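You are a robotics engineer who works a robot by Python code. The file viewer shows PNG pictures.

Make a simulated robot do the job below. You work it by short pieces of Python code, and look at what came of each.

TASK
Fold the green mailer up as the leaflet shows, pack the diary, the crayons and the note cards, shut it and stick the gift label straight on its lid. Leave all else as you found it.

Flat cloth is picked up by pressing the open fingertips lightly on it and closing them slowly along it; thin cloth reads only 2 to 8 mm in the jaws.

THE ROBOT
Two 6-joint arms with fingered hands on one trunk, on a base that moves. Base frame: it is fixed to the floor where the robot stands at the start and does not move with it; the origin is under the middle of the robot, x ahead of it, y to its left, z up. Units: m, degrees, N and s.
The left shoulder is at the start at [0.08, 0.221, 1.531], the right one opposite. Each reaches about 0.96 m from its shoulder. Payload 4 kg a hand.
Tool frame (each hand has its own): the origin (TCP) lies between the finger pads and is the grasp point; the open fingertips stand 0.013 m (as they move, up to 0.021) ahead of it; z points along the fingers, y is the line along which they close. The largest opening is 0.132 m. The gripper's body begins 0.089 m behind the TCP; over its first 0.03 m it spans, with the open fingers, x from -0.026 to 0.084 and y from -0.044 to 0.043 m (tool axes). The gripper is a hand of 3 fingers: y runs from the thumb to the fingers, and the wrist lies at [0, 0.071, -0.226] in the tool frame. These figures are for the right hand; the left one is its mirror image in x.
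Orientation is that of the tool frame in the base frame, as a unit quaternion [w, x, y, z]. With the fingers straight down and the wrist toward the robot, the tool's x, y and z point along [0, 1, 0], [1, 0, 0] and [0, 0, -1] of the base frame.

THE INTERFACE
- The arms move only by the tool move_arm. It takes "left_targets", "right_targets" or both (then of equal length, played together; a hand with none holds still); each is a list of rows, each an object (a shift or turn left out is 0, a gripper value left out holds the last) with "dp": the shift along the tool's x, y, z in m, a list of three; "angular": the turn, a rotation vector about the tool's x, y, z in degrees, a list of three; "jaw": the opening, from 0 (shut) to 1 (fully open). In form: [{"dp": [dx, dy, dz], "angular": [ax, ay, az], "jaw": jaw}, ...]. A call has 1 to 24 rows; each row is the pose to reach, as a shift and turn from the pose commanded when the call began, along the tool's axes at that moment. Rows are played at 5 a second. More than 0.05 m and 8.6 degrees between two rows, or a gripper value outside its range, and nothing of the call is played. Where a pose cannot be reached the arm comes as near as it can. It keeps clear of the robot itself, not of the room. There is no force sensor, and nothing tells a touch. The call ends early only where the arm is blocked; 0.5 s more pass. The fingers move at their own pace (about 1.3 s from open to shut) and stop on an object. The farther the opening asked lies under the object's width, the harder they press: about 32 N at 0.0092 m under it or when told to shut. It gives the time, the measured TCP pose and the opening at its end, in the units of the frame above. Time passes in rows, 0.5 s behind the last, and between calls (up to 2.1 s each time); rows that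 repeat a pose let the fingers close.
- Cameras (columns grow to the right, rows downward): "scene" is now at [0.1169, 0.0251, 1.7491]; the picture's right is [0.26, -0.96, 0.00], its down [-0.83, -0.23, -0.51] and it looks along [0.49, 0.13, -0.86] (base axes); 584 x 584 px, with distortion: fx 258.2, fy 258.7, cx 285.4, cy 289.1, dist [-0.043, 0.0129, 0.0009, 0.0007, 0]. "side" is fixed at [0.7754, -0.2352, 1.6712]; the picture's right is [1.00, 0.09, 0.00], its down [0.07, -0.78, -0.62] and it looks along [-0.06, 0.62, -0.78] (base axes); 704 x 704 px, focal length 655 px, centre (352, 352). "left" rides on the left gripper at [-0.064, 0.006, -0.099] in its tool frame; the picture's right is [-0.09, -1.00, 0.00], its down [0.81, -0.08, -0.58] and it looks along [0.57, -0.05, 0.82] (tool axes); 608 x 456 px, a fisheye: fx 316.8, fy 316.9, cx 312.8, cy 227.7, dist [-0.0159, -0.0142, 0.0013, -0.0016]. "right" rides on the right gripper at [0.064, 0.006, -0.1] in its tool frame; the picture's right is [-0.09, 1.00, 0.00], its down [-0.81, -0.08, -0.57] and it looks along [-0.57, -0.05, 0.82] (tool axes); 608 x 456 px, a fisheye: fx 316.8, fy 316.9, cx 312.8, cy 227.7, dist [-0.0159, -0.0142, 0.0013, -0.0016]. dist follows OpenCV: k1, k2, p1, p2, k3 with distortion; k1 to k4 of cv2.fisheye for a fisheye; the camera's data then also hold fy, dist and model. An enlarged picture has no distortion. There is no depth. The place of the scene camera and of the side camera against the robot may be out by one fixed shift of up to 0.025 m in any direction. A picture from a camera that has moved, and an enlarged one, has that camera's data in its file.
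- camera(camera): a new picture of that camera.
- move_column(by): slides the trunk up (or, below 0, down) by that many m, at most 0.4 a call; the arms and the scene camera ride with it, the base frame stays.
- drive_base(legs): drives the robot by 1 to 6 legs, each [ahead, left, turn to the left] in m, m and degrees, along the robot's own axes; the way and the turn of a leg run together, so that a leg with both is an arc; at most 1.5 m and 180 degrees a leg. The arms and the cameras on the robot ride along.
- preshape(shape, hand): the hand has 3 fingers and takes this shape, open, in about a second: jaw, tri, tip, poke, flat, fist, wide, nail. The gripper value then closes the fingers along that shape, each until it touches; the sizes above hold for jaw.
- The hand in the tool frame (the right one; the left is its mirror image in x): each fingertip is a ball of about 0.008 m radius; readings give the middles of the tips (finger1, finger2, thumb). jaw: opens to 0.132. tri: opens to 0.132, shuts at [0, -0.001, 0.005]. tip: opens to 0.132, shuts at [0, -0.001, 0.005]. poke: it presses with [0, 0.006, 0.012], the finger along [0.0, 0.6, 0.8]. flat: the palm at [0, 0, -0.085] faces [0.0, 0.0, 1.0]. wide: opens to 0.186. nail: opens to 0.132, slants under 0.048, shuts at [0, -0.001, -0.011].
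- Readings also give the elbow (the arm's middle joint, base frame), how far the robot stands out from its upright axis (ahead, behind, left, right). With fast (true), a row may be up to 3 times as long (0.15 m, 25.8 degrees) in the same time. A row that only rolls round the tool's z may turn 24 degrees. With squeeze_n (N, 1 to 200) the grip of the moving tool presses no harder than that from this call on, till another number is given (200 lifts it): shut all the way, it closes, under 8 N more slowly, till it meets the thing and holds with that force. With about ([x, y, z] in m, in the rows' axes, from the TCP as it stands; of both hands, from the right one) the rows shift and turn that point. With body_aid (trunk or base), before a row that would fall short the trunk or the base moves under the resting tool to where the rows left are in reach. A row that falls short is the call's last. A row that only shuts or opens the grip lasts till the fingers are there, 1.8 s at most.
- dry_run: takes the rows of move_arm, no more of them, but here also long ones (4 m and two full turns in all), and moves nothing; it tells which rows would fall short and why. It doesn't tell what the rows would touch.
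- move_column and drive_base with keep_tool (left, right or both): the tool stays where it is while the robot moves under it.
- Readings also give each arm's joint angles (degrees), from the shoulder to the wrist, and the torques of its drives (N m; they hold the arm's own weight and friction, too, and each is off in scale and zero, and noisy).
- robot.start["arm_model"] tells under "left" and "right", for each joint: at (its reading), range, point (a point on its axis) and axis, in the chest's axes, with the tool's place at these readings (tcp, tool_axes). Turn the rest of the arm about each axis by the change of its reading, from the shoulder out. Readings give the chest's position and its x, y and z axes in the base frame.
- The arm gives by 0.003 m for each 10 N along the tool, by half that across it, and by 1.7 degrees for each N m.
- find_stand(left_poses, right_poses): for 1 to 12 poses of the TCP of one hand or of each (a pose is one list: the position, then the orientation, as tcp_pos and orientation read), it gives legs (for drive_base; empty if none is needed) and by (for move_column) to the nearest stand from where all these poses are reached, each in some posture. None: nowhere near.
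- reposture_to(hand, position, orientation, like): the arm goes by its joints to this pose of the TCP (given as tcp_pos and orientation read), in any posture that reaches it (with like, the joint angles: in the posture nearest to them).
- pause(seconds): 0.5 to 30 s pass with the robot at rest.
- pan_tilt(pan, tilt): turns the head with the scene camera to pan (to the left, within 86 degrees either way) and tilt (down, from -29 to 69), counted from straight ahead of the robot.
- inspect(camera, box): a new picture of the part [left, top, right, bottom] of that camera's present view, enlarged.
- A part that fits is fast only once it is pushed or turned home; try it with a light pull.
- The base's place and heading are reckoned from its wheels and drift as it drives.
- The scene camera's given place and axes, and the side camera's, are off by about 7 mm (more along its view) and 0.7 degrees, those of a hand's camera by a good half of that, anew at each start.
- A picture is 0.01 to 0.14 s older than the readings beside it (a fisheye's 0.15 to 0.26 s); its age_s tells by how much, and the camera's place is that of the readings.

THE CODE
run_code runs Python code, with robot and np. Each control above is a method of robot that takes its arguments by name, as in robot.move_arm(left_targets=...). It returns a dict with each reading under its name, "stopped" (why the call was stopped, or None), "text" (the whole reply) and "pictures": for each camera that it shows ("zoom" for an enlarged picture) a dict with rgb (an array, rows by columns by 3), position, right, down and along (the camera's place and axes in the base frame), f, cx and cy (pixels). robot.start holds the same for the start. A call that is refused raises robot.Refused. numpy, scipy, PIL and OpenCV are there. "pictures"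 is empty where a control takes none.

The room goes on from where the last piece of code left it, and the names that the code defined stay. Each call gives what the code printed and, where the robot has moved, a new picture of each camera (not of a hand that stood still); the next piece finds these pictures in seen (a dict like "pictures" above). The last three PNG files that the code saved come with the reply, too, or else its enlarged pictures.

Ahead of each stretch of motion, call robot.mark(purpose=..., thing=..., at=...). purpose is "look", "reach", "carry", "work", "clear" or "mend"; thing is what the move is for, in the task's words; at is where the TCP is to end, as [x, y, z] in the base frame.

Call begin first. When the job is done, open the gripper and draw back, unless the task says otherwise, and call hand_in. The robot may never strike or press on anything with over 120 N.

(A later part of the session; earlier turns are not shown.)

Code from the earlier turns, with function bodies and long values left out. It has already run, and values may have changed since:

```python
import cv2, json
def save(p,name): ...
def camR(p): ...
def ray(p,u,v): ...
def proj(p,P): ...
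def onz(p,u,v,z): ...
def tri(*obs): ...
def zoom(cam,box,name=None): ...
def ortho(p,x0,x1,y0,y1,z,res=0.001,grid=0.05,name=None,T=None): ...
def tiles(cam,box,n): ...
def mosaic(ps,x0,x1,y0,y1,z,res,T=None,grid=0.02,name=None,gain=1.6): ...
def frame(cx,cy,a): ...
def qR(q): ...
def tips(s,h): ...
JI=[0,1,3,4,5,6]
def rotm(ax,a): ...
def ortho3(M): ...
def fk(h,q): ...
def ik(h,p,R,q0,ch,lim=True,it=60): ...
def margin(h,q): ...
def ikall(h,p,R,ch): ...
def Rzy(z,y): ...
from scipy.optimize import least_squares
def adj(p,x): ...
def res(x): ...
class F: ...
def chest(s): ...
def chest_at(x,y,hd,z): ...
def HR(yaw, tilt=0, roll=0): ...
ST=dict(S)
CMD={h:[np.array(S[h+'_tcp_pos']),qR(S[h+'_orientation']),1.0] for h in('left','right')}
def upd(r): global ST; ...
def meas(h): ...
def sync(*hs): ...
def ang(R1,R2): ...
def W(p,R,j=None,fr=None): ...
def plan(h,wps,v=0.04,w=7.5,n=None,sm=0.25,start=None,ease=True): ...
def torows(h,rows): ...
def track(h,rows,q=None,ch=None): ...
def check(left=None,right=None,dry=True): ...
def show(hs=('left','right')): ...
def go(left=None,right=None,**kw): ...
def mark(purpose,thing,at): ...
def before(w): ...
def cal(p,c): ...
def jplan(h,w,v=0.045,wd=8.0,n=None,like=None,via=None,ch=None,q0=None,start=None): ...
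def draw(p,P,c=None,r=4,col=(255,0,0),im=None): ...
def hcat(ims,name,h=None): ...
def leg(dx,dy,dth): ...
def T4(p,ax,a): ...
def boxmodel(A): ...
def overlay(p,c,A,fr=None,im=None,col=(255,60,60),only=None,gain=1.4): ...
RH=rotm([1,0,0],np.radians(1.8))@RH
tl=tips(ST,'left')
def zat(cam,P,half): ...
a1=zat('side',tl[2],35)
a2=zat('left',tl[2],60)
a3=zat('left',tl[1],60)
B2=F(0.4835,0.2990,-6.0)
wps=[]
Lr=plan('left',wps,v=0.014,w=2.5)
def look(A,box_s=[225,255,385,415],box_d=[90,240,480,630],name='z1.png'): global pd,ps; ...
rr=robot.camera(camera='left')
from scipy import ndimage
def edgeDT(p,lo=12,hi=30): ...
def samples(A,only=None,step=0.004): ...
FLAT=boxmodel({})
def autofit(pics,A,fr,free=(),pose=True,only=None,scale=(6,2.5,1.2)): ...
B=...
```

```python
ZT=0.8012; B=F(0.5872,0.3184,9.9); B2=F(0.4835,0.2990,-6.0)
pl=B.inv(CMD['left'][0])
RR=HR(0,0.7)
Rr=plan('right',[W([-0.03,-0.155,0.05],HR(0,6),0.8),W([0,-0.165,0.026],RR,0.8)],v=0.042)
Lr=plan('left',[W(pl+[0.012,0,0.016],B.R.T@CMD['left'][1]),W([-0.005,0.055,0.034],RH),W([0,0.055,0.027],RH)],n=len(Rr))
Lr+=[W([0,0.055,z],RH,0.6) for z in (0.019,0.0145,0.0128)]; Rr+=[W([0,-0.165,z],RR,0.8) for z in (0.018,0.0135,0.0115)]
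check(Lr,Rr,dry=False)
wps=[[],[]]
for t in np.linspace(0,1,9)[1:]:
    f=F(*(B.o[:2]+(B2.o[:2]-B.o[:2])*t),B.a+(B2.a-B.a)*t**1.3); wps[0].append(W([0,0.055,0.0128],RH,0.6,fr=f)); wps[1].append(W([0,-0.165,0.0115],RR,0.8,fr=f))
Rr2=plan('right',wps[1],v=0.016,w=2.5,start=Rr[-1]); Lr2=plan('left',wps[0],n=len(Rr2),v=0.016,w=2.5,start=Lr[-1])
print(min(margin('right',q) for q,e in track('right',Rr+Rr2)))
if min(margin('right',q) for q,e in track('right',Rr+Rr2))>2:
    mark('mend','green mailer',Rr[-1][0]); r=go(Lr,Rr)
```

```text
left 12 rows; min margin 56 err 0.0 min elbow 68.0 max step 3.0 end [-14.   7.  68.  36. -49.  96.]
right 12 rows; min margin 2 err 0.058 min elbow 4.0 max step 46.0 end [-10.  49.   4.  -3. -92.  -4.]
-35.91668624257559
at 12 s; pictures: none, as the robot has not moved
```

```python
def thumb(j): return np.array([0,-(0.0088+0.0655*j),0.004])
def WT(pt,R,j,fr=None,off=None):
    off=thumb(j) if off is None else off
    return W(np.array(pt)-R@off,R,j,fr)
RR=HR(0,20); pt=np.array([-0.05,-0.15,0])
Rr=plan('right',[WT(pt+[-0.03,0,0.04],HR(0,24),0.5),WT(pt+[0,0,0.022],RR,0.45)],v=0.042)
Lr=plan('left',[W(pl+[0.012,0,0.016],B.R.T@CMD['left'][1]),W([-0.005,0.055,0.034],RH),W([0,0.055,0.027],RH)],n=len(Rr))
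Lr+=[W([0,0.055,z],RH,0.6) for z in (0.019,0.0145,0.0128)]; Rr+=[WT(pt+[0,0,z],RR,0.45) for z in (0.014,0.009,0.007)]
check(Lr,Rr,dry=False)
wps=[[],[]]
for t in np.linspace(0,1,9)[1:]:
    f=F(*(B.o[:2]+(B2.o[:2]-B.o[:2])*t),B.a+(B2.a-B.a)*t**1.3); wps[0].append(W([0,0.055,0.0128],RH,0.6,fr=f)); wps[1].append(WT(pt+[0,0,0.007],RR,0.45,fr=f))
Rr2=plan('right',wps[1],v=0.016,w=2.5,start=Rr[-1]); Lr2=plan('left',wps[0],n=len(Rr2),v=0.016,w=2.5,start=Lr[-1])
m=min(margin('right',q) for q,e in track('right',Rr+Rr2)); print(m)
if m>2:
    mark('mend','green mailer',Rr[-1][0]); r=go(Lr,Rr); print(ST['right_fingertips'])
```

```text
left 12 rows; min margin 56 err 0.0 min elbow 68.0 max step 3.0 end [-14.   7.  68.  36. -49.  96.]
right 12 rows; min margin 15 err 0.0 min elbow 47.0 max step 15.0 end [-11.  24.  47.  -2. -92.  -5.]
14.299622442882281
left B [ 1.8 57.4 17.3] err(mm,B) [1.8 2.4 4.5] ang 0.37 open 0.0783 q [-13.   7.  68.  36. -50.  96.] tq [ 3.1  7.8  4.4  0.1  0.2 -0. ]
   tips B [[15.3, 104.5, 17.0], [-9.0, 105.5, 10.5], [2.7, 8.5, 11.8]]
right B [ -16.3 -149.5   27.9] err(mm,B) [-0.9  0.5  4.1] ang 0.57 open 0.0574 q [-11.  24.  48.  -2. -93.  -4.] tq [-0.8 12.9  4.8 -0.2  0.4 -0. ]
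   tips B [[21.5, -137.5, 35.4], [21.6, -161.7, 36.6], [-49.8, -149.2, 11.4]]
[[0.0122, 0.0381, 0.0055], [-0.012, 0.0387, 0.0045], [0.0002, -0.037, 0.0044]]
at 15 s; pictures: scene, right, left, side
```

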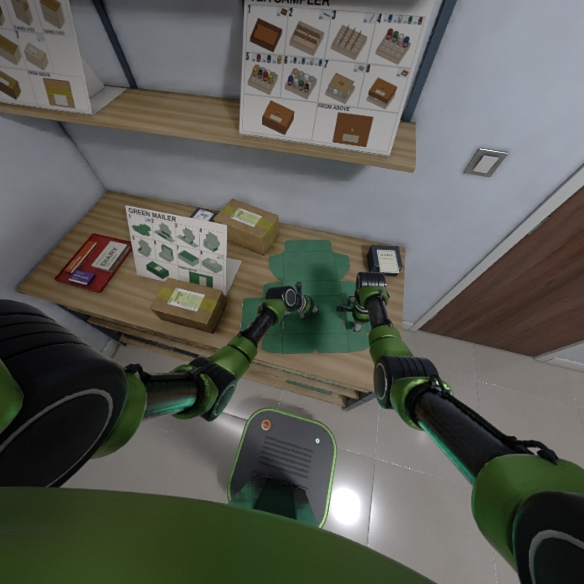

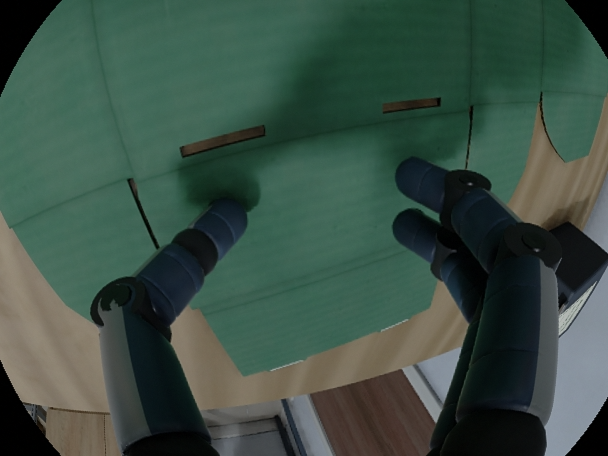

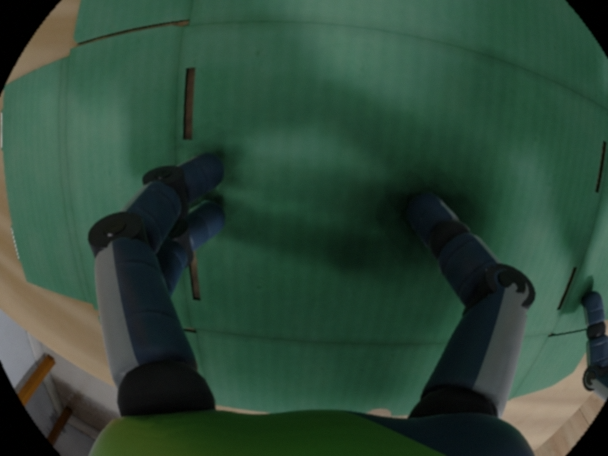

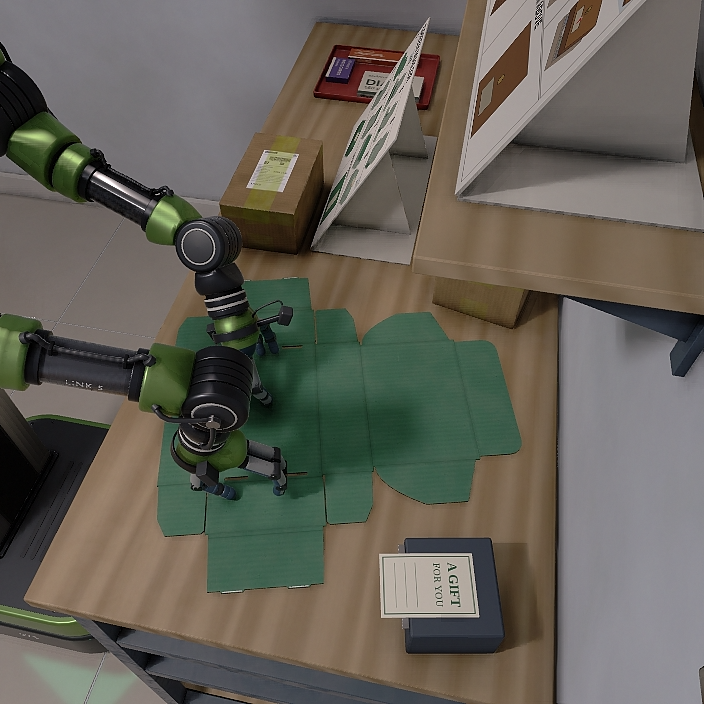

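```python
B1=B
def slidefr(t): return F(*(B1.o[:2]+(B2.o[:2]-B1.o[:2])*t),B1.a+(B2.a-B1.a)*t**1.3)
def slide(ts):
    return [W([0,0.055,0.0125],RH,0.6,fr=slidefr(t)) for t in ts],[WT(pt+[0,0,0.0068],RR,0.45,fr=slidefr(t)) for t in ts]
Lr,Rr=slide([0.04,0.12,0.21,0.29,0.33])
mark('carry','green mailer',slide([1])[0][0][0]); B=slidefr(0.33); r=go(Lr,Rr)
ps=zoom('scene',[225,235,395,405]); pd=zoom('side',[110,240,530,660])
Bm,_=autofit([(ps,'scene'),(pd,'side')],{},B,scale=(12,5,2,1.2)); print('aim',B.o,B.a)
```

```text
left B [ 3.5 57.  17.4] err(mm,B) [3.5 2.  4.9] ang 0.45 open 0.0657 q [-15.   2.  74.  36. -51.  94.] tq [ 0.7  3.4  2.2  0.5 -0.8  0.8]
   tips B [[17.6, 96.4, 16.6], [-6.0, 103.4, 10.7], [4.4, 17.4, 12.1]]
right B [ -14.1 -147.4   26.3] err(mm,B) [1.3 2.6 2.7] ang 0.38 open 0.0587 q [-11.  15.  62.  -0. -97.  -1.] tq [-1.1  7.3  4.  -0.  -0.8 -0.1]
   tips B [[23.6, -135.2, 33.9], [23.8, -159.4, 35.1], [-48.8, -147.6, 9.6]]
fit [0.5821 0.3156 0.8012] 8.49 {} inl 0.56
aim [0.552979 0.311998 0.8012  ] 6.13759757061983
at 16 s; pictures: scene, right, left, side, 097_zoom.png, 098_zoom.png
```

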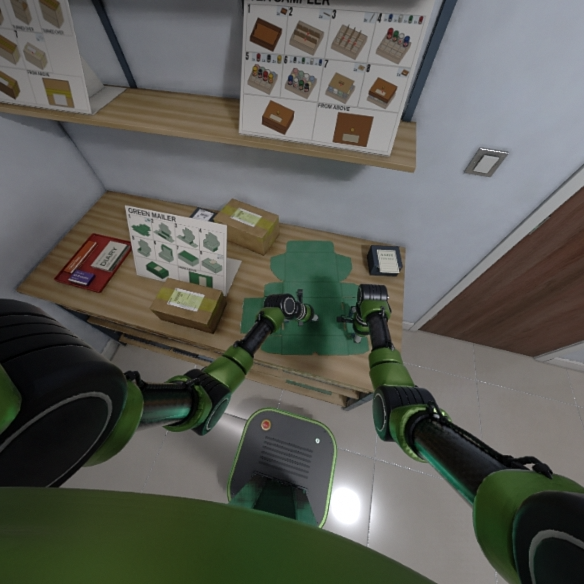

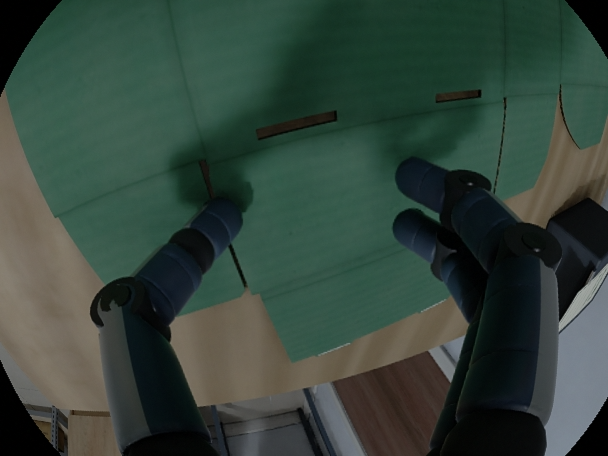

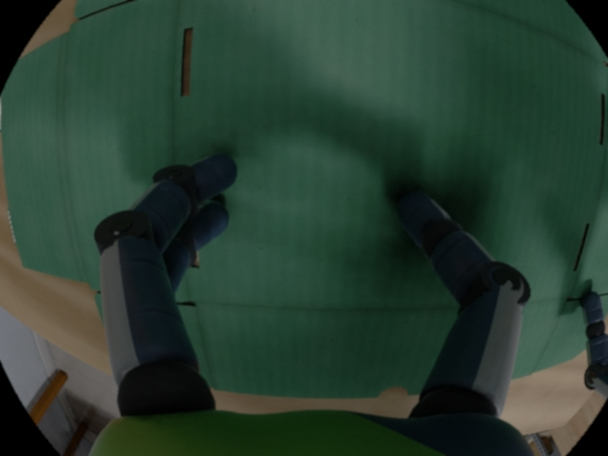

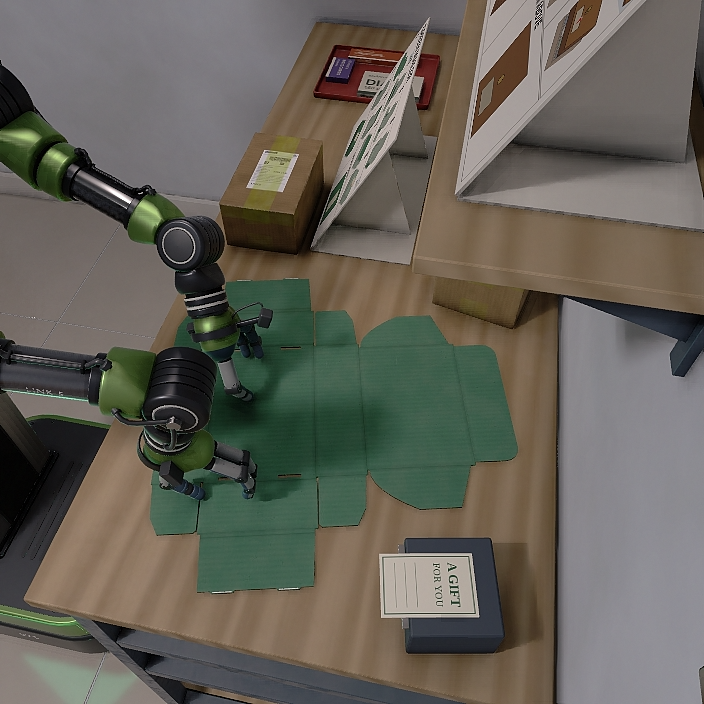

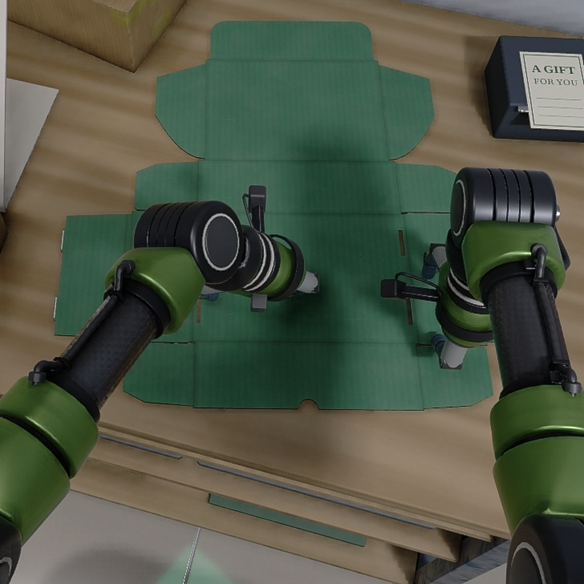

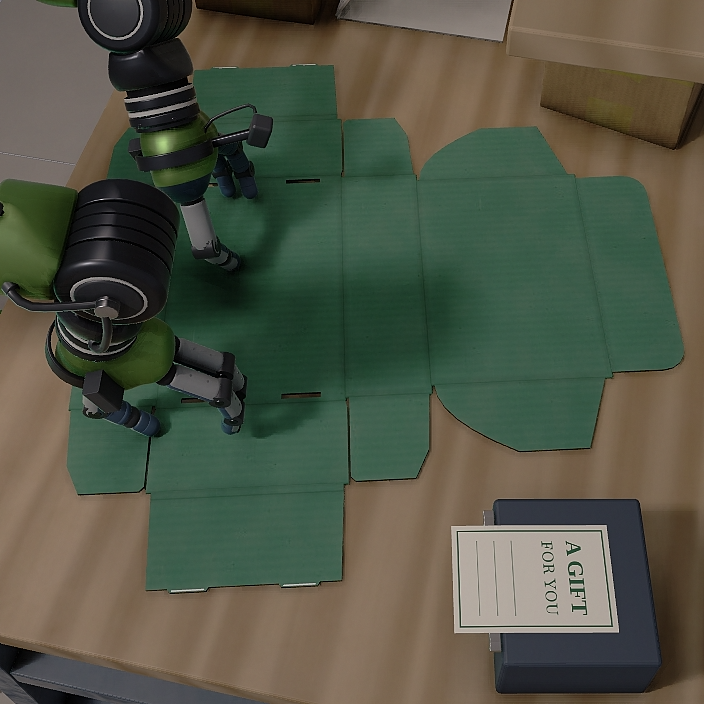

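```python
ZT=0.8012; B=F(0.5821,0.3156,8.5)
def here(h): return B.inv(CMD[h][0]), B.R.T@CMD[h][1]
pl,Rl=here('left'); pr,Rr_=here('right')
Rr=plan('right',[W(pr+[0,0,0.025],Rr_),W([-0.135,-0.075,0.075],HR(0,25),0.8)],v=0.03)
Lr=plan('left',[W(pl+[0.002,0,0.014],Rl),W([0.012,0.055,0.027],RH),W([0.014,0.055,0.0135],RH)],n=len(Rr)+1)
Lr=[[p,R,None] for p,R,j in Lr]; check(Lr,Rr,dry=False)
mark('reach','front wall of the green mailer',Rr[-1][0]); r=go(Lr,Rr)
r=upd(robot.preshape(shape='nail',hand='right')); CMD['right'][2]=1.0; show(['left','right']); print(ST['right_fingertips'])
Rr=plan('right',[W([-0.147,-0.075,0.040],HR(0,25),0.3)],n=4,ease=False); Rr+=[Rr[-1]]*1
r=go(None,Rr); print(ST['right_fingertips'])
tr=tips(ST,'right')
a1=zat('side',tr[2]+[0.02,0,0.02],50); a2=zat('right',tr[2]+[0.02,0,0.005],130)
hcat([draw(a1,tr,'side',0.008),draw(a2,tr,'right',0.008)],'z1.png',h=704)
```

```text
left 7 rows; min margin 63 err 0.0 min elbow 66.0 max step 3.0 end [-13.   8.  66.  37. -50.  94.]
right 6 rows; min margin 10 err 0.0 min elbow 65.0 max step 7.0 end [ -21.   -4.   93.    2. -105.    7.]
left B [14.4 57.4 18. ] err(mm,B) [0.4 2.4 4.5] ang 0.24 open 0.079 q [-13.   8.  67.  37. -50.  93.] tq [ 2.4  8.4  4.5 -0.1  0.4 -0.2]
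   tips B [[28.1, 104.4, 15.9], [4.6, 105.7, 11.2], [15.4, 9.0, 13.1]]
right B [-135.   -74.    75.6] err(mm,B) [-0.   1.   0.6] ang 0.34 open 0.1073 q [ -22.   -3.   93.    2. -104.    8.] tq [-0.7  7.9  8.4 -0.2 -0.1 -0. ]
   tips B [[-76.7, -61.7, 95.8], [-76.8, -85.6, 95.6], [-190.1, -73.8, 45.5]]
left B [14.4 57.4 18. ] err(mm,B) [0.4 2.4 4.5] ang 0.24 open 0.079 q [-13.   8.  67.  37. -50.  94.] tq [ 2.1  8.7  4.5  0.1  0.5 -0.2]
   tips B [[28.1, 104.4, 15.9], [4.6, 105.7, 11.2], [15.4, 9.0, 13.1]]
right B [-134.9  -73.9   75.7] err(mm,B) [0.1 1.1 0.7] ang 0.34 open 0.1302 q [ -22.   -3.   93.    2. -104.    8.] tq [-0.7  7.5  8.3 -0.2 -0.1 -0. ]
   tips B [[-66.8, -61.4, 101.8], [-66.1, -85.4, 101.9], [-201.2, -73.9, 40.9]]
[[0.0124, 0.0728, 0.0047], [-0.0116, 0.0734, 0.005], [0.0001, -0.0748, 0.0039]]
right B [-146.7  -74.9   39.7] err(mm,B) [ 0.3  0.1 -0.3] ang 0.34 open 0.0501 q [-22.  -4.  88.   2. -98.   8.] tq [-0.5  7.5  7.7 -0.3 -0.1 -0. ]
   tips B [[-122.0, -62.8, 61.7], [-123.7, -86.6, 61.7], [-180.3, -75.5, 36.5]]
[[0.0121, 0.0317, -0.0097], [-0.0117, 0.0301, -0.0103], [-0.0005, -0.0319, -0.0112]]
at 22 s; pictures: scene, right, left, side, z1.png
```

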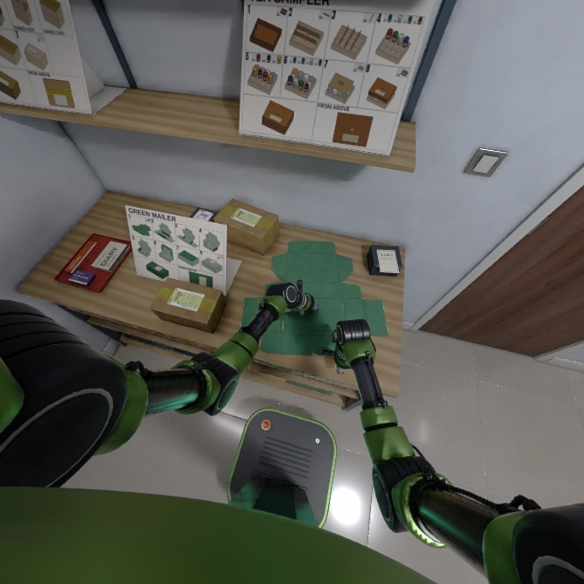

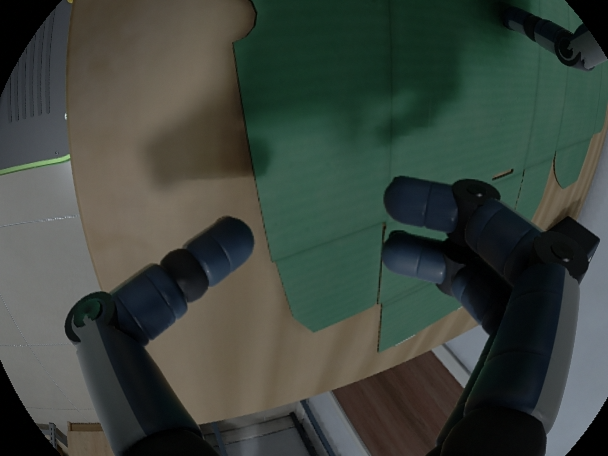

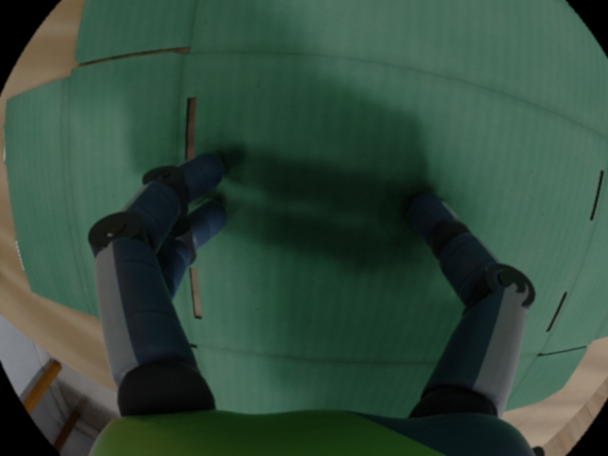

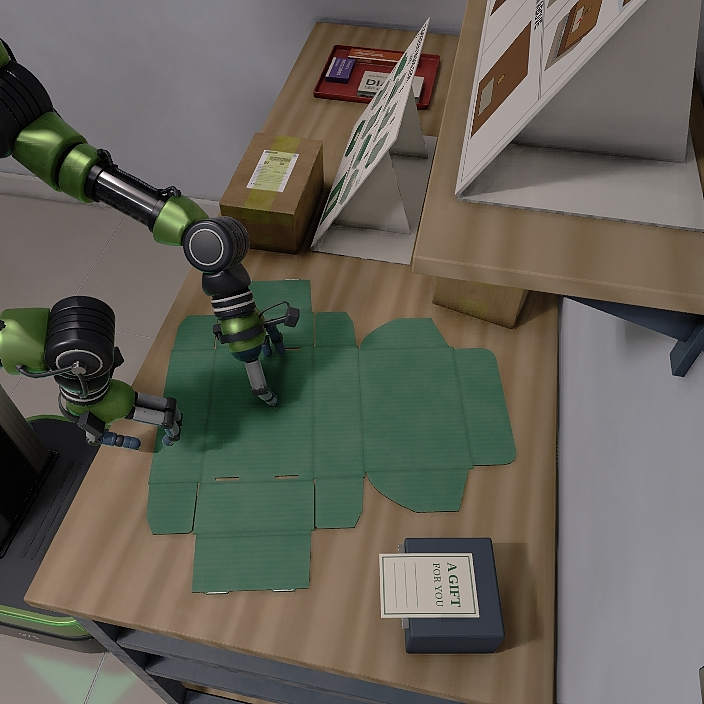

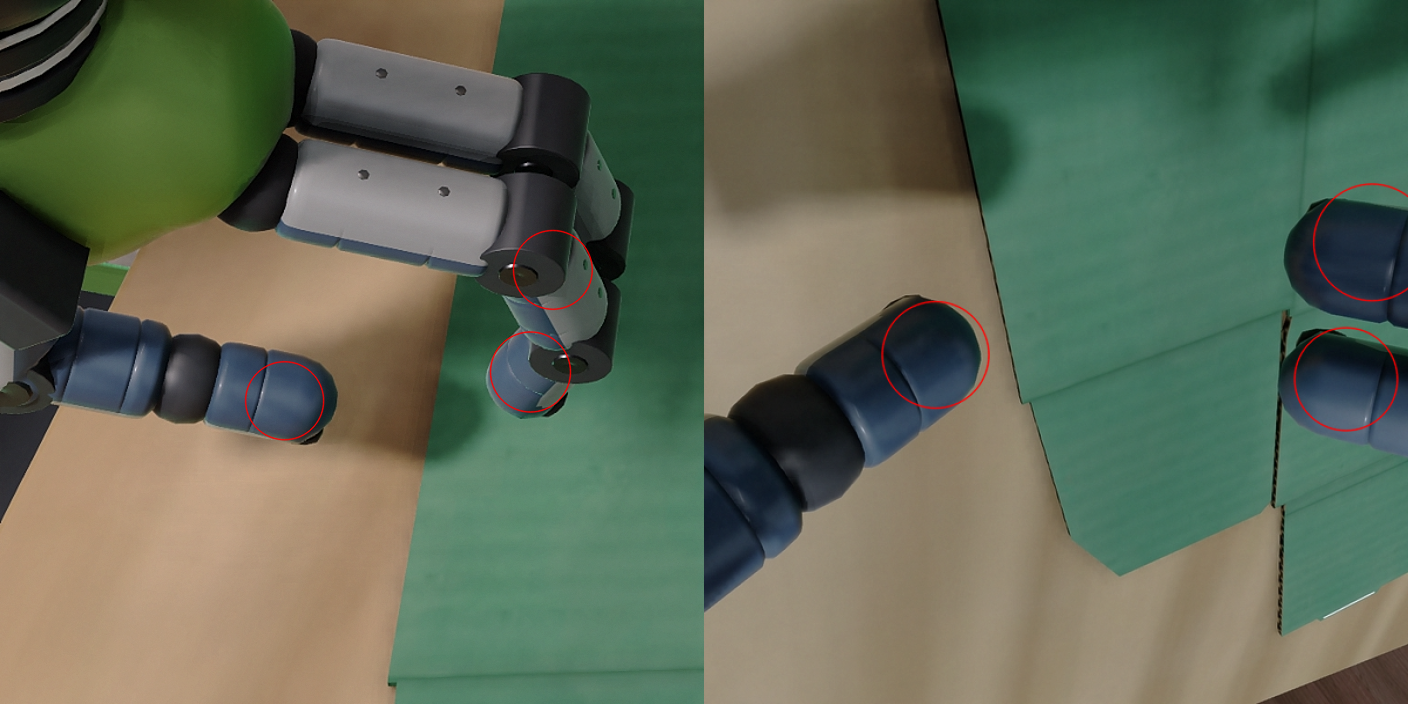

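```python
def toolortho(p,c,h,x,y0,y1,z0,z1,res=0.0001):
    q=cal(p,c); P0,R=meas(h)
    ys=np.arange(y0,y1,res); zs_=np.arange(z0,z1,res); Z,Y=np.meshgrid(zs_,ys,indexing='ij')
    P=P0+np.c_[np.full(Y.size,x),Y.ravel(),Z.ravel()]@R.T; uv=proj(q,P).astype(np.float32)
    im=cv2.remap(p['rgb'],uv[:,0].reshape(Y.shape),uv[:,1].reshape(Y.shape),cv2.INTER_CUBIC); im=(255*(im/255.)**0.6).astype(np.uint8).copy()
    for y in np.arange(np.ceil(y0/0.01)*0.01,y1,0.01):
        k=int((y-y0)/res); im[::8,k]=(255,255,0); cv2.putText(im,'%d'%round(y*1000),(k+2,12),0,0.4,(255,255,255),1)
    for z in np.arange(np.ceil(z0/0.01)*0.01,z1,0.01):
        k=int((z-z0)/res); im[k,::8]=(255,255,0); cv2.putText(im,'%d'%round(z*1000),(0,k-2),0,0.4,(255,255,255),1)
    return im
a3=zoom('right',[50,150,300,400]); a4=zat('side',tr[2],22); a5=zoom('right',[195,190,275,270]); a6=zoom('right',[370,160,450,240])
hcat([toolortho(a3,'right','right',0,-0.075,-0.015,-0.055,0.01),(255*(a4['rgb']/255.)**0.6).astype(np.uint8)],'z1.png',h=650)
hcat([(255*(a['rgb']/255.)**0.5).astype(np.uint8) for a in(a5,a6)],'z2.png')
```

```text
at 22 s; pictures: z1.png, z2.png
```

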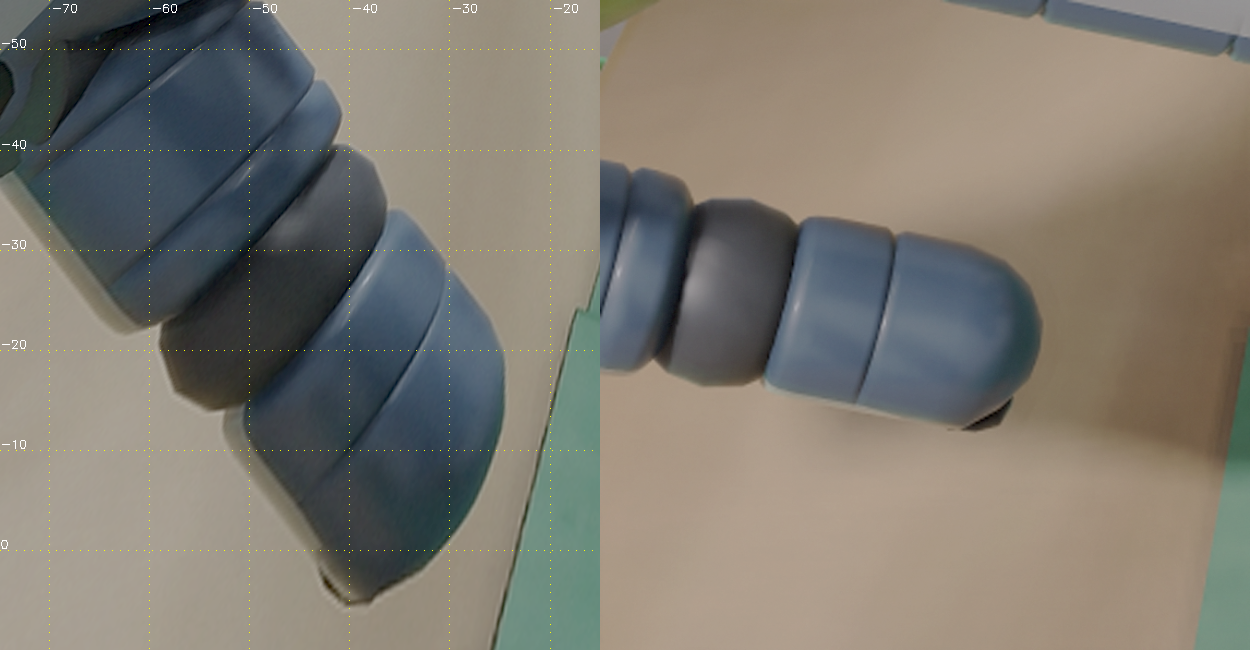

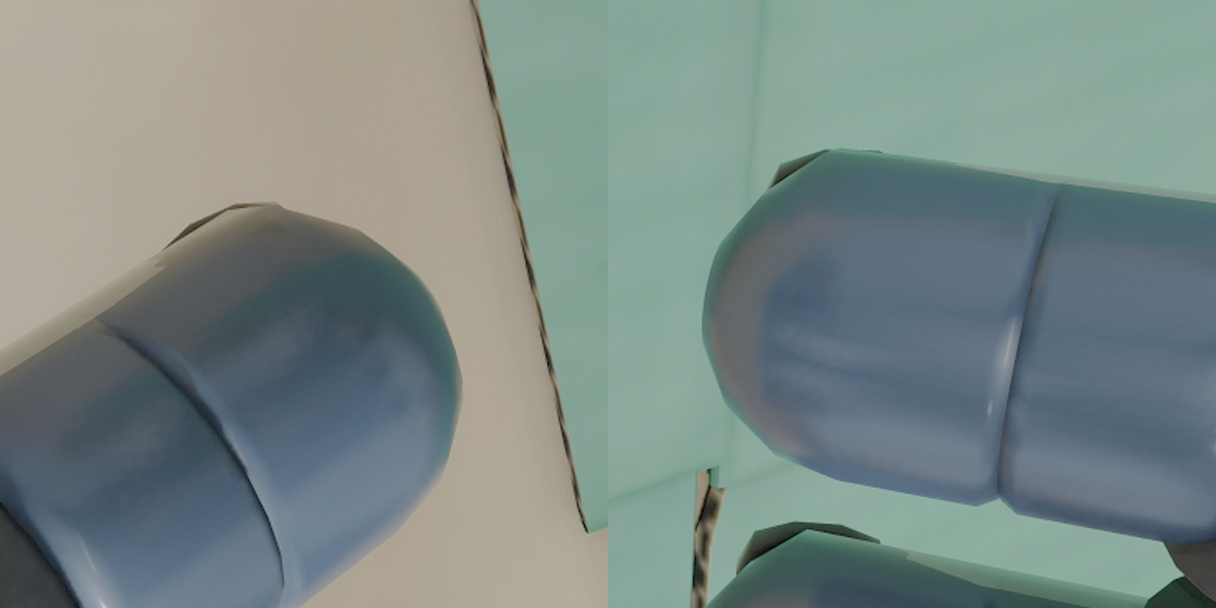

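```python
TN=np.array([0,-0.0295,-0.0112])
RN=HR(0,25)
def NT(u,v,z,R=None,off=None): R=RN if R is None else R; return WT([u,v,z],R,None,off=TN if off is None else off)
Rr=[NT(-0.173,-0.075,0.026),NT(-0.168,-0.075,0.016),NT(-0.167,-0.075,0.0115),NT(-0.167,-0.075,0.0095)]
mark('reach','front wall of the green mailer',Rr[-1][0]); r=go(None,Rr); print(ST['right_fingertips'])
tr=tips(ST,'right'); a4=zat('side',tr[2],22); a5=zoom('right',[170,130,330,290])
hcat([draw(a4,tr,'side',0.0085,im=overlay(a4,'side',{},gain=1.8)),draw(a5,tr,'right',0.0085,im=overlay(a5,'right',{},gain=1.8))],'z1.png',h=608)
```

```text
right B [-135.9  -74.8   11.4] err(mm,B) [-0.3  0.2 -0.4] ang 0.34 open 0.0395 q [-22.  -1.  80.   2. -93.   7.] tq [-0.7  8.4  7.7 -0.2  0.  -0.1]
   tips B [[-115.5, -62.3, 32.8], [-115.1, -86.7, 31.9], [-167.8, -74.3, 10.5]]
[[0.0125, 0.0275, -0.011], [-0.0119, 0.0274, -0.0099], [0.0006, -0.0294, -0.0126]]
at 23 s; pictures: scene, right, side, z1.png
```

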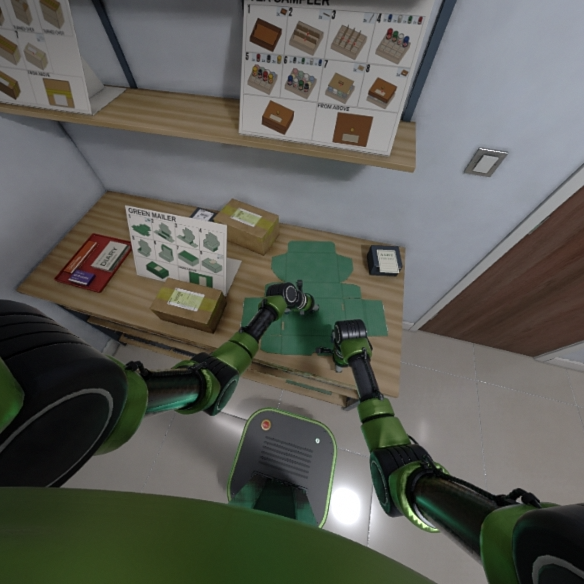

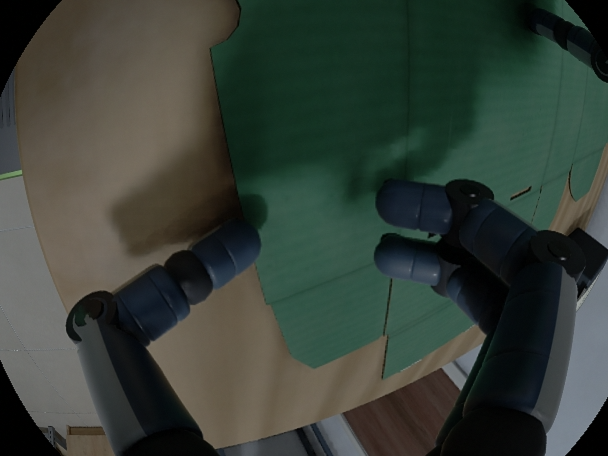

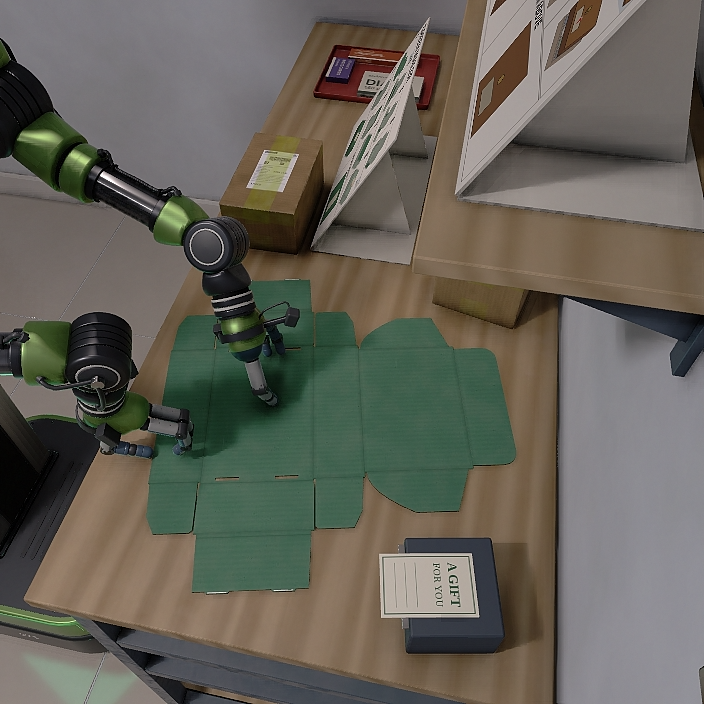

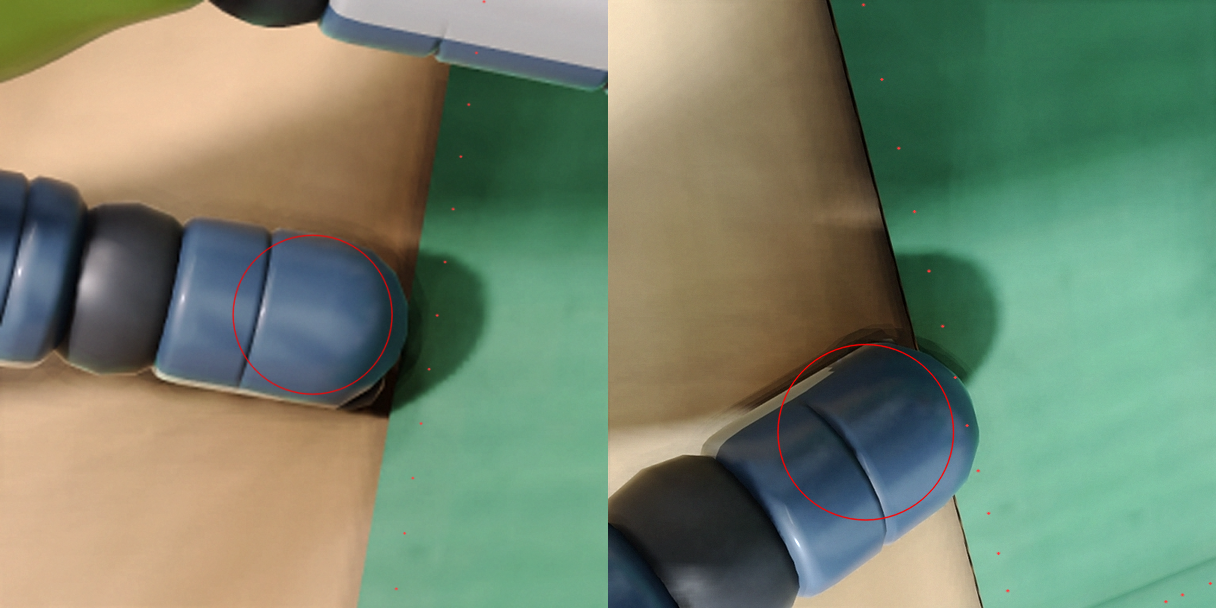

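```python
def snap(box_s=[225,235,395,405],box_d=[110,240,530,660]):
    global ps,pd
    ps=zoom('scene',box_s); pd=zoom('side',box_d); return [(ps,'scene'),(pd,'side')]
pp=snap(); Bo=B
for pc in (pp[:1],pp[1:],pp): B,_=autofit(pc,{},F(0.579,0.3156,8.5))
u0=B.inv(Bo.P([-0.167,-0.075,0]))[0]; print(u0)
Rr=[NT(u,-0.075,z) for u,z in [(u0+0.001,0.008),(-0.160,0.008),(-0.157,0.008),(-0.1555,0.0082)]]
mark('work','front wall of the green mailer',Rr[-1][0]); r=go(None,Rr); print(ST['right_fingertips'])
tr=tips(ST,'right'); a4=zat('side',tr[2],22); a5=zoom('right',[170,130,330,290])
hcat([draw(a4,tr,'side',0.0085,im=overlay(a4,'side',{},gain=1.8)),draw(a5,tr,'right',0.0085,im=overlay(a5,'right',{},gain=1.8))],'z1.png',h=608)
```

```text
fit [0.5796 0.3158 0.8012] 7.89 {} inl 0.51
fit [0.5801 0.3126 0.8012] 7.52 {} inl 0.58
fit [0.5797 0.3149 0.8012] 7.62 {} inl 0.52
-0.16332949898797836
right B [-124.6  -75.7   11.8] err(mm,B) [-0.6 -0.7  1.3] ang 0.6 open 0.0405 q [-22.   0.  78.   2. -93.   8.] tq [-0.5 11.4  8.9 -0.1  1.  -0.1]
   tips B [[-104.1, -63.1, 33.1], [-103.7, -87.5, 32.2], [-157.0, -75.7, 10.5]]
[[0.0125, 0.0275, -0.011], [-0.0119, 0.0274, -0.0099], [0.0, -0.03, -0.0122]]
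at 25 s; pictures: scene, right, side, z1.png
```

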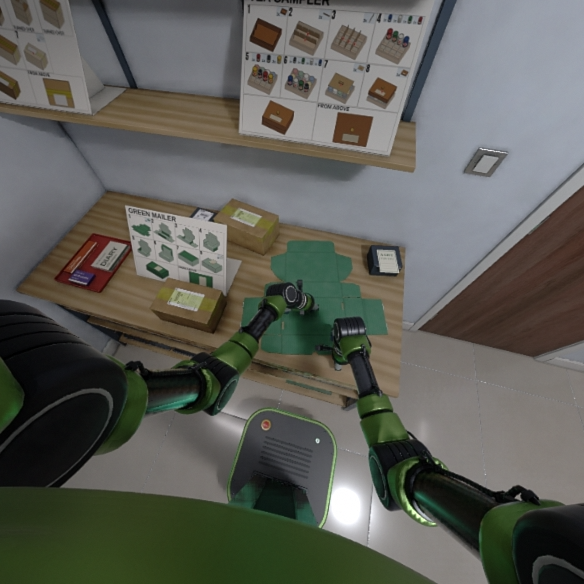

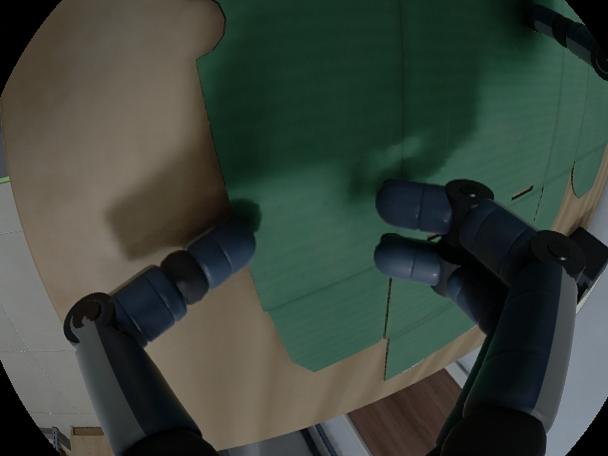

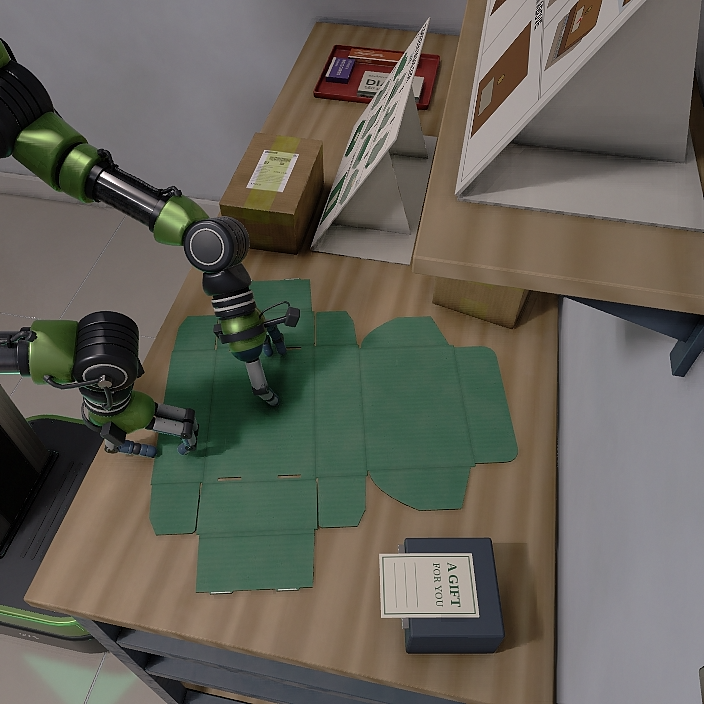

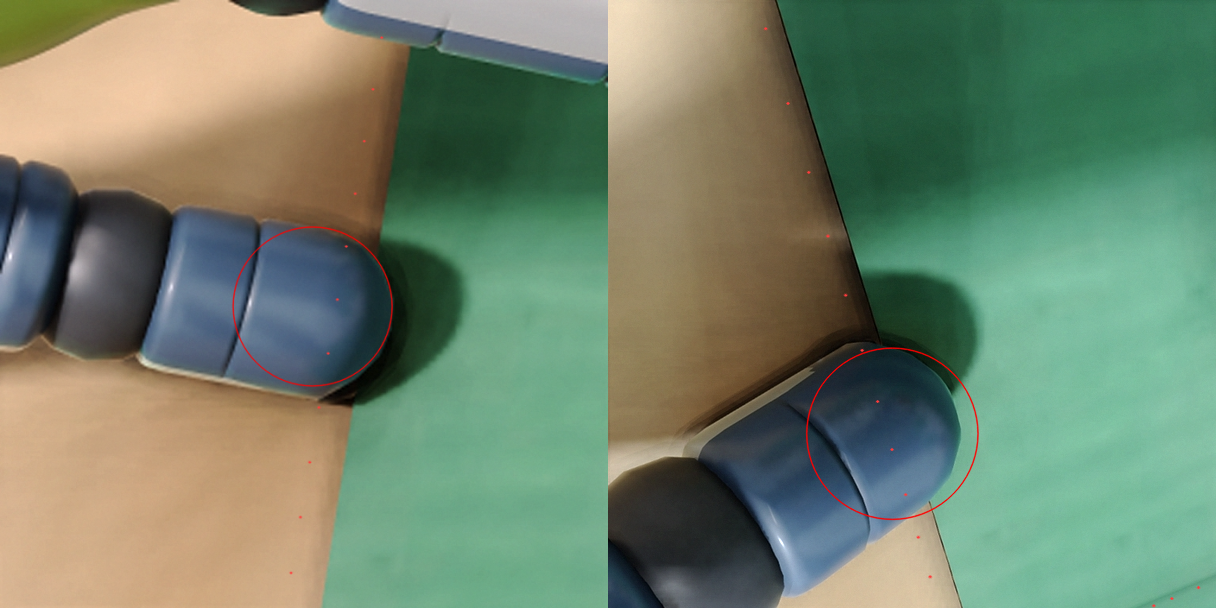

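```python
uh=-0.0785
def arcF(phi,r=0.0755): a=np.radians(phi); return NT(uh-r*np.cos(a)-0.0015,-0.075,0.0095+r*np.sin(a))
Rr=[arcF(a,r) for a,r in [(1,0.0753),(4,0.075),(9,0.0748),(15,0.0746),(20,0.0745)]]
r=go(None,Rr); print(ST['right_fingertips'])
pp=snap(); B3,A=autofit(pp,{'front':15},B,free=['front'])
tr=tips(ST,'right'); a4=zat('side',tr[2],40); a5=zoom('right',[130,90,370,330])
hcat([overlay(a4,'side',A,B3,gain=1.8),overlay(a5,'right',A,B3,gain=1.8)],'z1.png',h=608)
```

```text
right B [-118.7  -73.6   37.8] err(mm,B) [-0.1  1.4  0.5] ang 0.36 open 0.0397 q [-22.  -0.  83.   2. -98.   8.] tq [-0.9  8.3  8.3 -0.2 -0.1 -0. ]
   tips B [[-98.3, -61.2, 59.3], [-98.0, -85.6, 58.3], [-151.1, -74.1, 36.5]]
[[0.0125, 0.0275, -0.011], [-0.0119, 0.0274, -0.0099], [-0.0006, -0.03, -0.0124]]
fit [0.5836 0.3158 0.8012] 8.71 {'front': np.float64(-0.3)} inl 0.54
at 26 s; pictures: scene, right, side, z1.png
```

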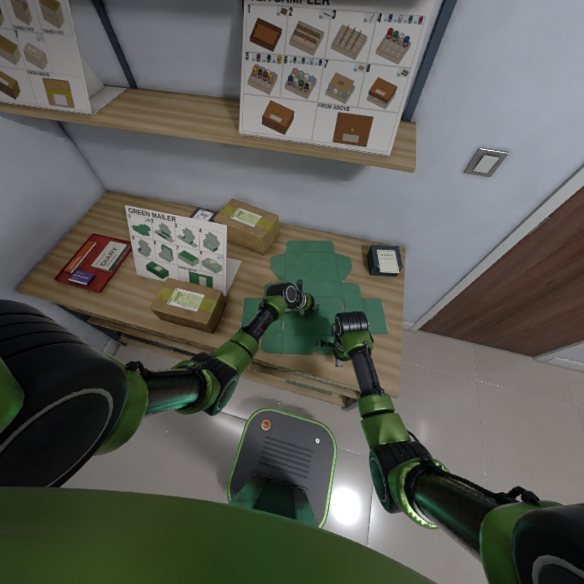

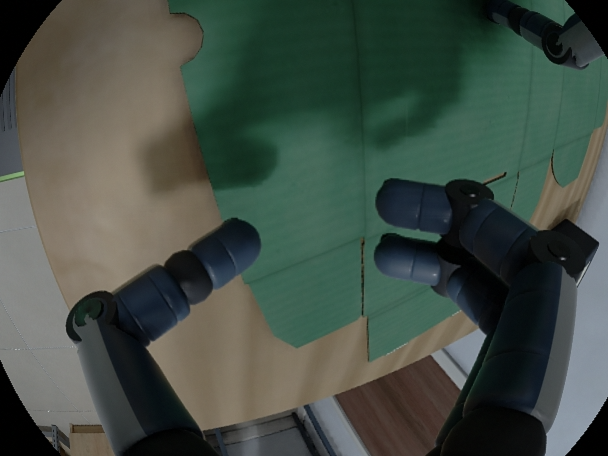

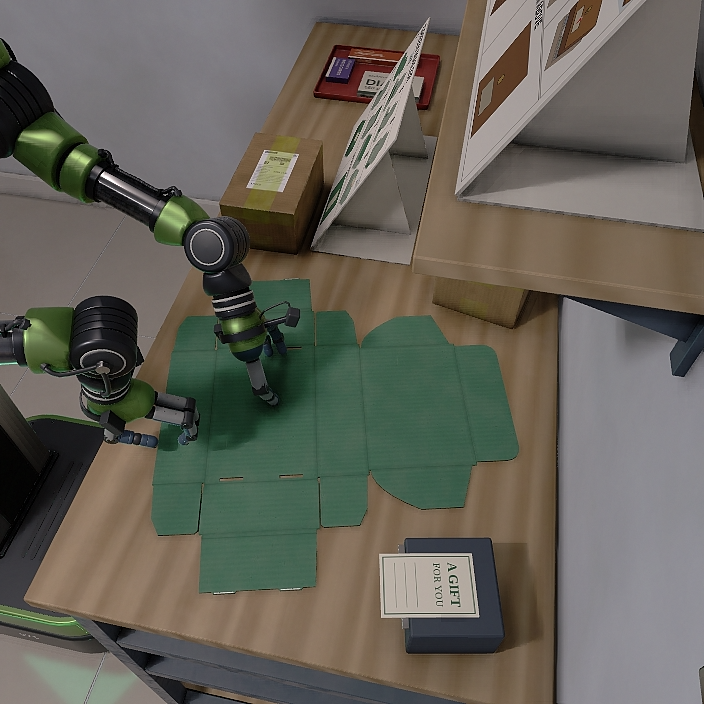

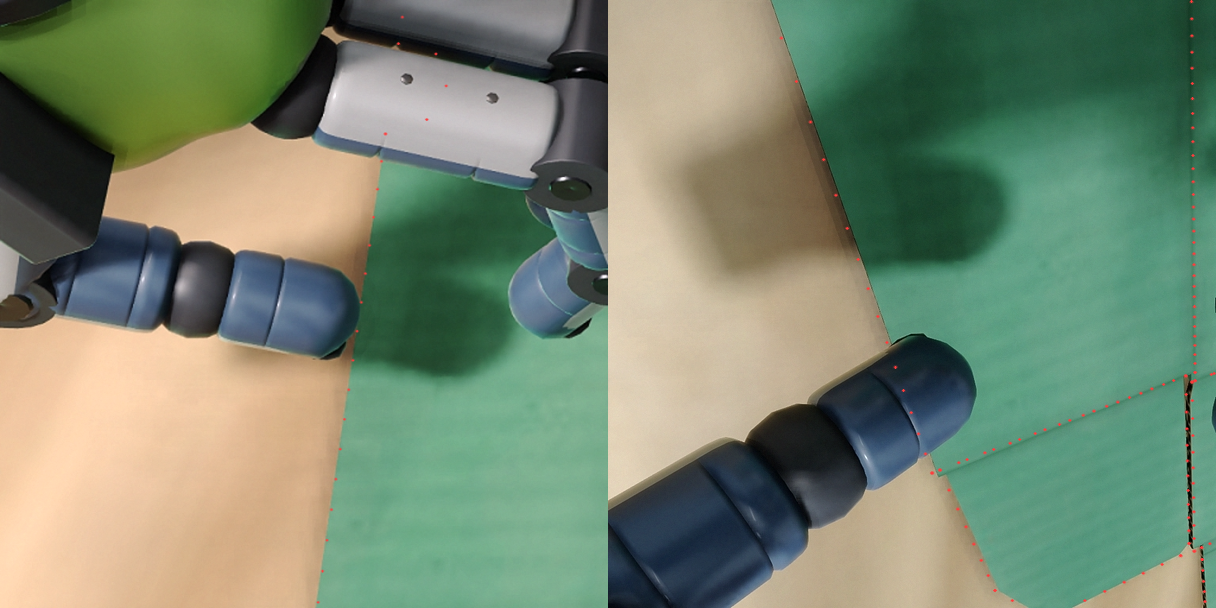

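```python
B=F(0.5836,0.3158,8.7); B2=F(0.4185,0.3086,-6.0)
FN=np.array([0.0126,0.0478,0.005])
RLh=HR(90,-2,-15); RRh=HR(0,53)
def hooks(fr,du=0.0,dz=0.0): return WT([0.084+du,0.25,0.0075+dz],RLh,0.6,fr,FN),WT([0.0835+du,-0.235,0.0102+dz],RRh,0.5,fr)
ch=chest(ST)
for fr in (B,B2):
    for h,w in zip(('left','right'),hooks(fr,0.012)): print(h,w[0].round(3),[(int(margin(h,q)),q.round().astype(int)[JI].tolist()) for q in ikall(h,w[0],w[1],ch)][:1])
key={'front':('right',[-.125,-.075,.0],HR(0,45)),
'frontend':('right',[-.03,-.075,.07],HR(0,35)),
'lift':('right',[-.08,-.05,.15],HR(0,25)),
'Lwing':('left',[.2,.14,.03],HR(-55,35)),
'Lwing90':('left',[.24,.14,.03],HR(-90,35)),
'Rwing':('right',[.2,-.14,.03],HR(55,35)),
'Rside0':('right',[-.05,-.25,.02],HR(0,45)),
'Rside45':('right',[-.05,-.25,.02],HR(45,45)),
'Rside_up':('right',[-.03,-.10,.15],HR(70,35)),
'Rpinch':('right',[0,-.12,.03],HR(90,0)),
'Rpinch_r':('right',[0,-.12,.03],HR(90,0,-15)),
'Lpinch':('left',[0,.12,.03],HR(-90,0)),
'hold':('left',[.014,.055,.015],HR(90,0,-15)),
}
for st in [(0.0284,0.3472,-6,1.53),(-0.04,0.354,-6,1.53)]:
    ch=chest_at(*st); print(st)
    for k,(h,p,R) in key.items():
        print('  ',k,[(int(margin(h,q)),q.round().astype(int)[JI].tolist()) for q in ikall(h,B2.P(p),B2.R@R,ch)][:1])
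```

```text
left [0.659 0.532 0.818] [(51, [11, 17, 53, 48, -62, 69])]
right [0.735 0.101 0.847] [(31, [-1, 30, 33, 4, -51, -15])]
left [0.546 0.499 0.818] [(39, [9, 1, 75, 46, -75, 63])]
right [0.511 0.063 0.847] [(50, [3, -11, 88, 1, -64, -3])]
(0.0284, 0.3472, -6, 1.53)
   front [(38, [-63, -27, 95, -5, -65, 65])]
   frontend [(25, [-35, -19, 104, 3, -90, 35])]
   lift [(3, [-41, -18, 119, 11, -112, 44])]
   Lwing [(36, [-3, 17, 58, -4, -78, -51])]
   Lwing90 []
   Rwing [(36, [-3, 17, 58, -4, -78, -51])]
   Rside0 [(35, [11, -30, 100, 1, -65, -11])]
   Rside45 [(42, [31, -22, 95, 5, -72, -77])]
   Rside_up [(13, [-12, -19, 118, -4, -102, -59])]
   Rpinch [(14, [-29, -2, 83, -35, -100, -61])]
   Rpinch_r [(21, [-35, -10, 89, -40, -93, -47])]
   Lpinch [(14, [-29, -2, 83, 145, 100, 119])]
   hold [(53, [-20, -12, 88, 41, -55, 87])]
(-0.04, 0.354, -6, 1.53)
   front [(44, [-46, -22, 91, -4, -66, 47])]
   frontend [(23, [-28, -10, 97, 2, -92, 28])]
   lift [(0, [-33, -10, 112, 9, -115, 36])]
   Lwing [(25, [-2, 36, 27, -4, -66, -51])]
   Lwing90 []
   Rwing [(25, [-2, 35, 28, -4, -66, -51])]
   Rside0 [(45, [8, -21, 95, 1, -69, -8])]
   Rside45 [(41, [23, -13, 89, 5, -74, -69])]
   Rside_up [(11, [-10, -8, 109, -5, -103, -61])]
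   Rpinch [(18, [-25, 7, 71, -36, -97, -64])]
   Rpinch_r [(25, [-28, -1, 79, -41, -89, -52])]
   Lpinch [(18, [-24, 7, 71, 144, 96, 116])]
   hold [(57, [-16, -2, 79, 42, -58, 83])]
at 26 s; pictures: none, as the robot has not moved
```

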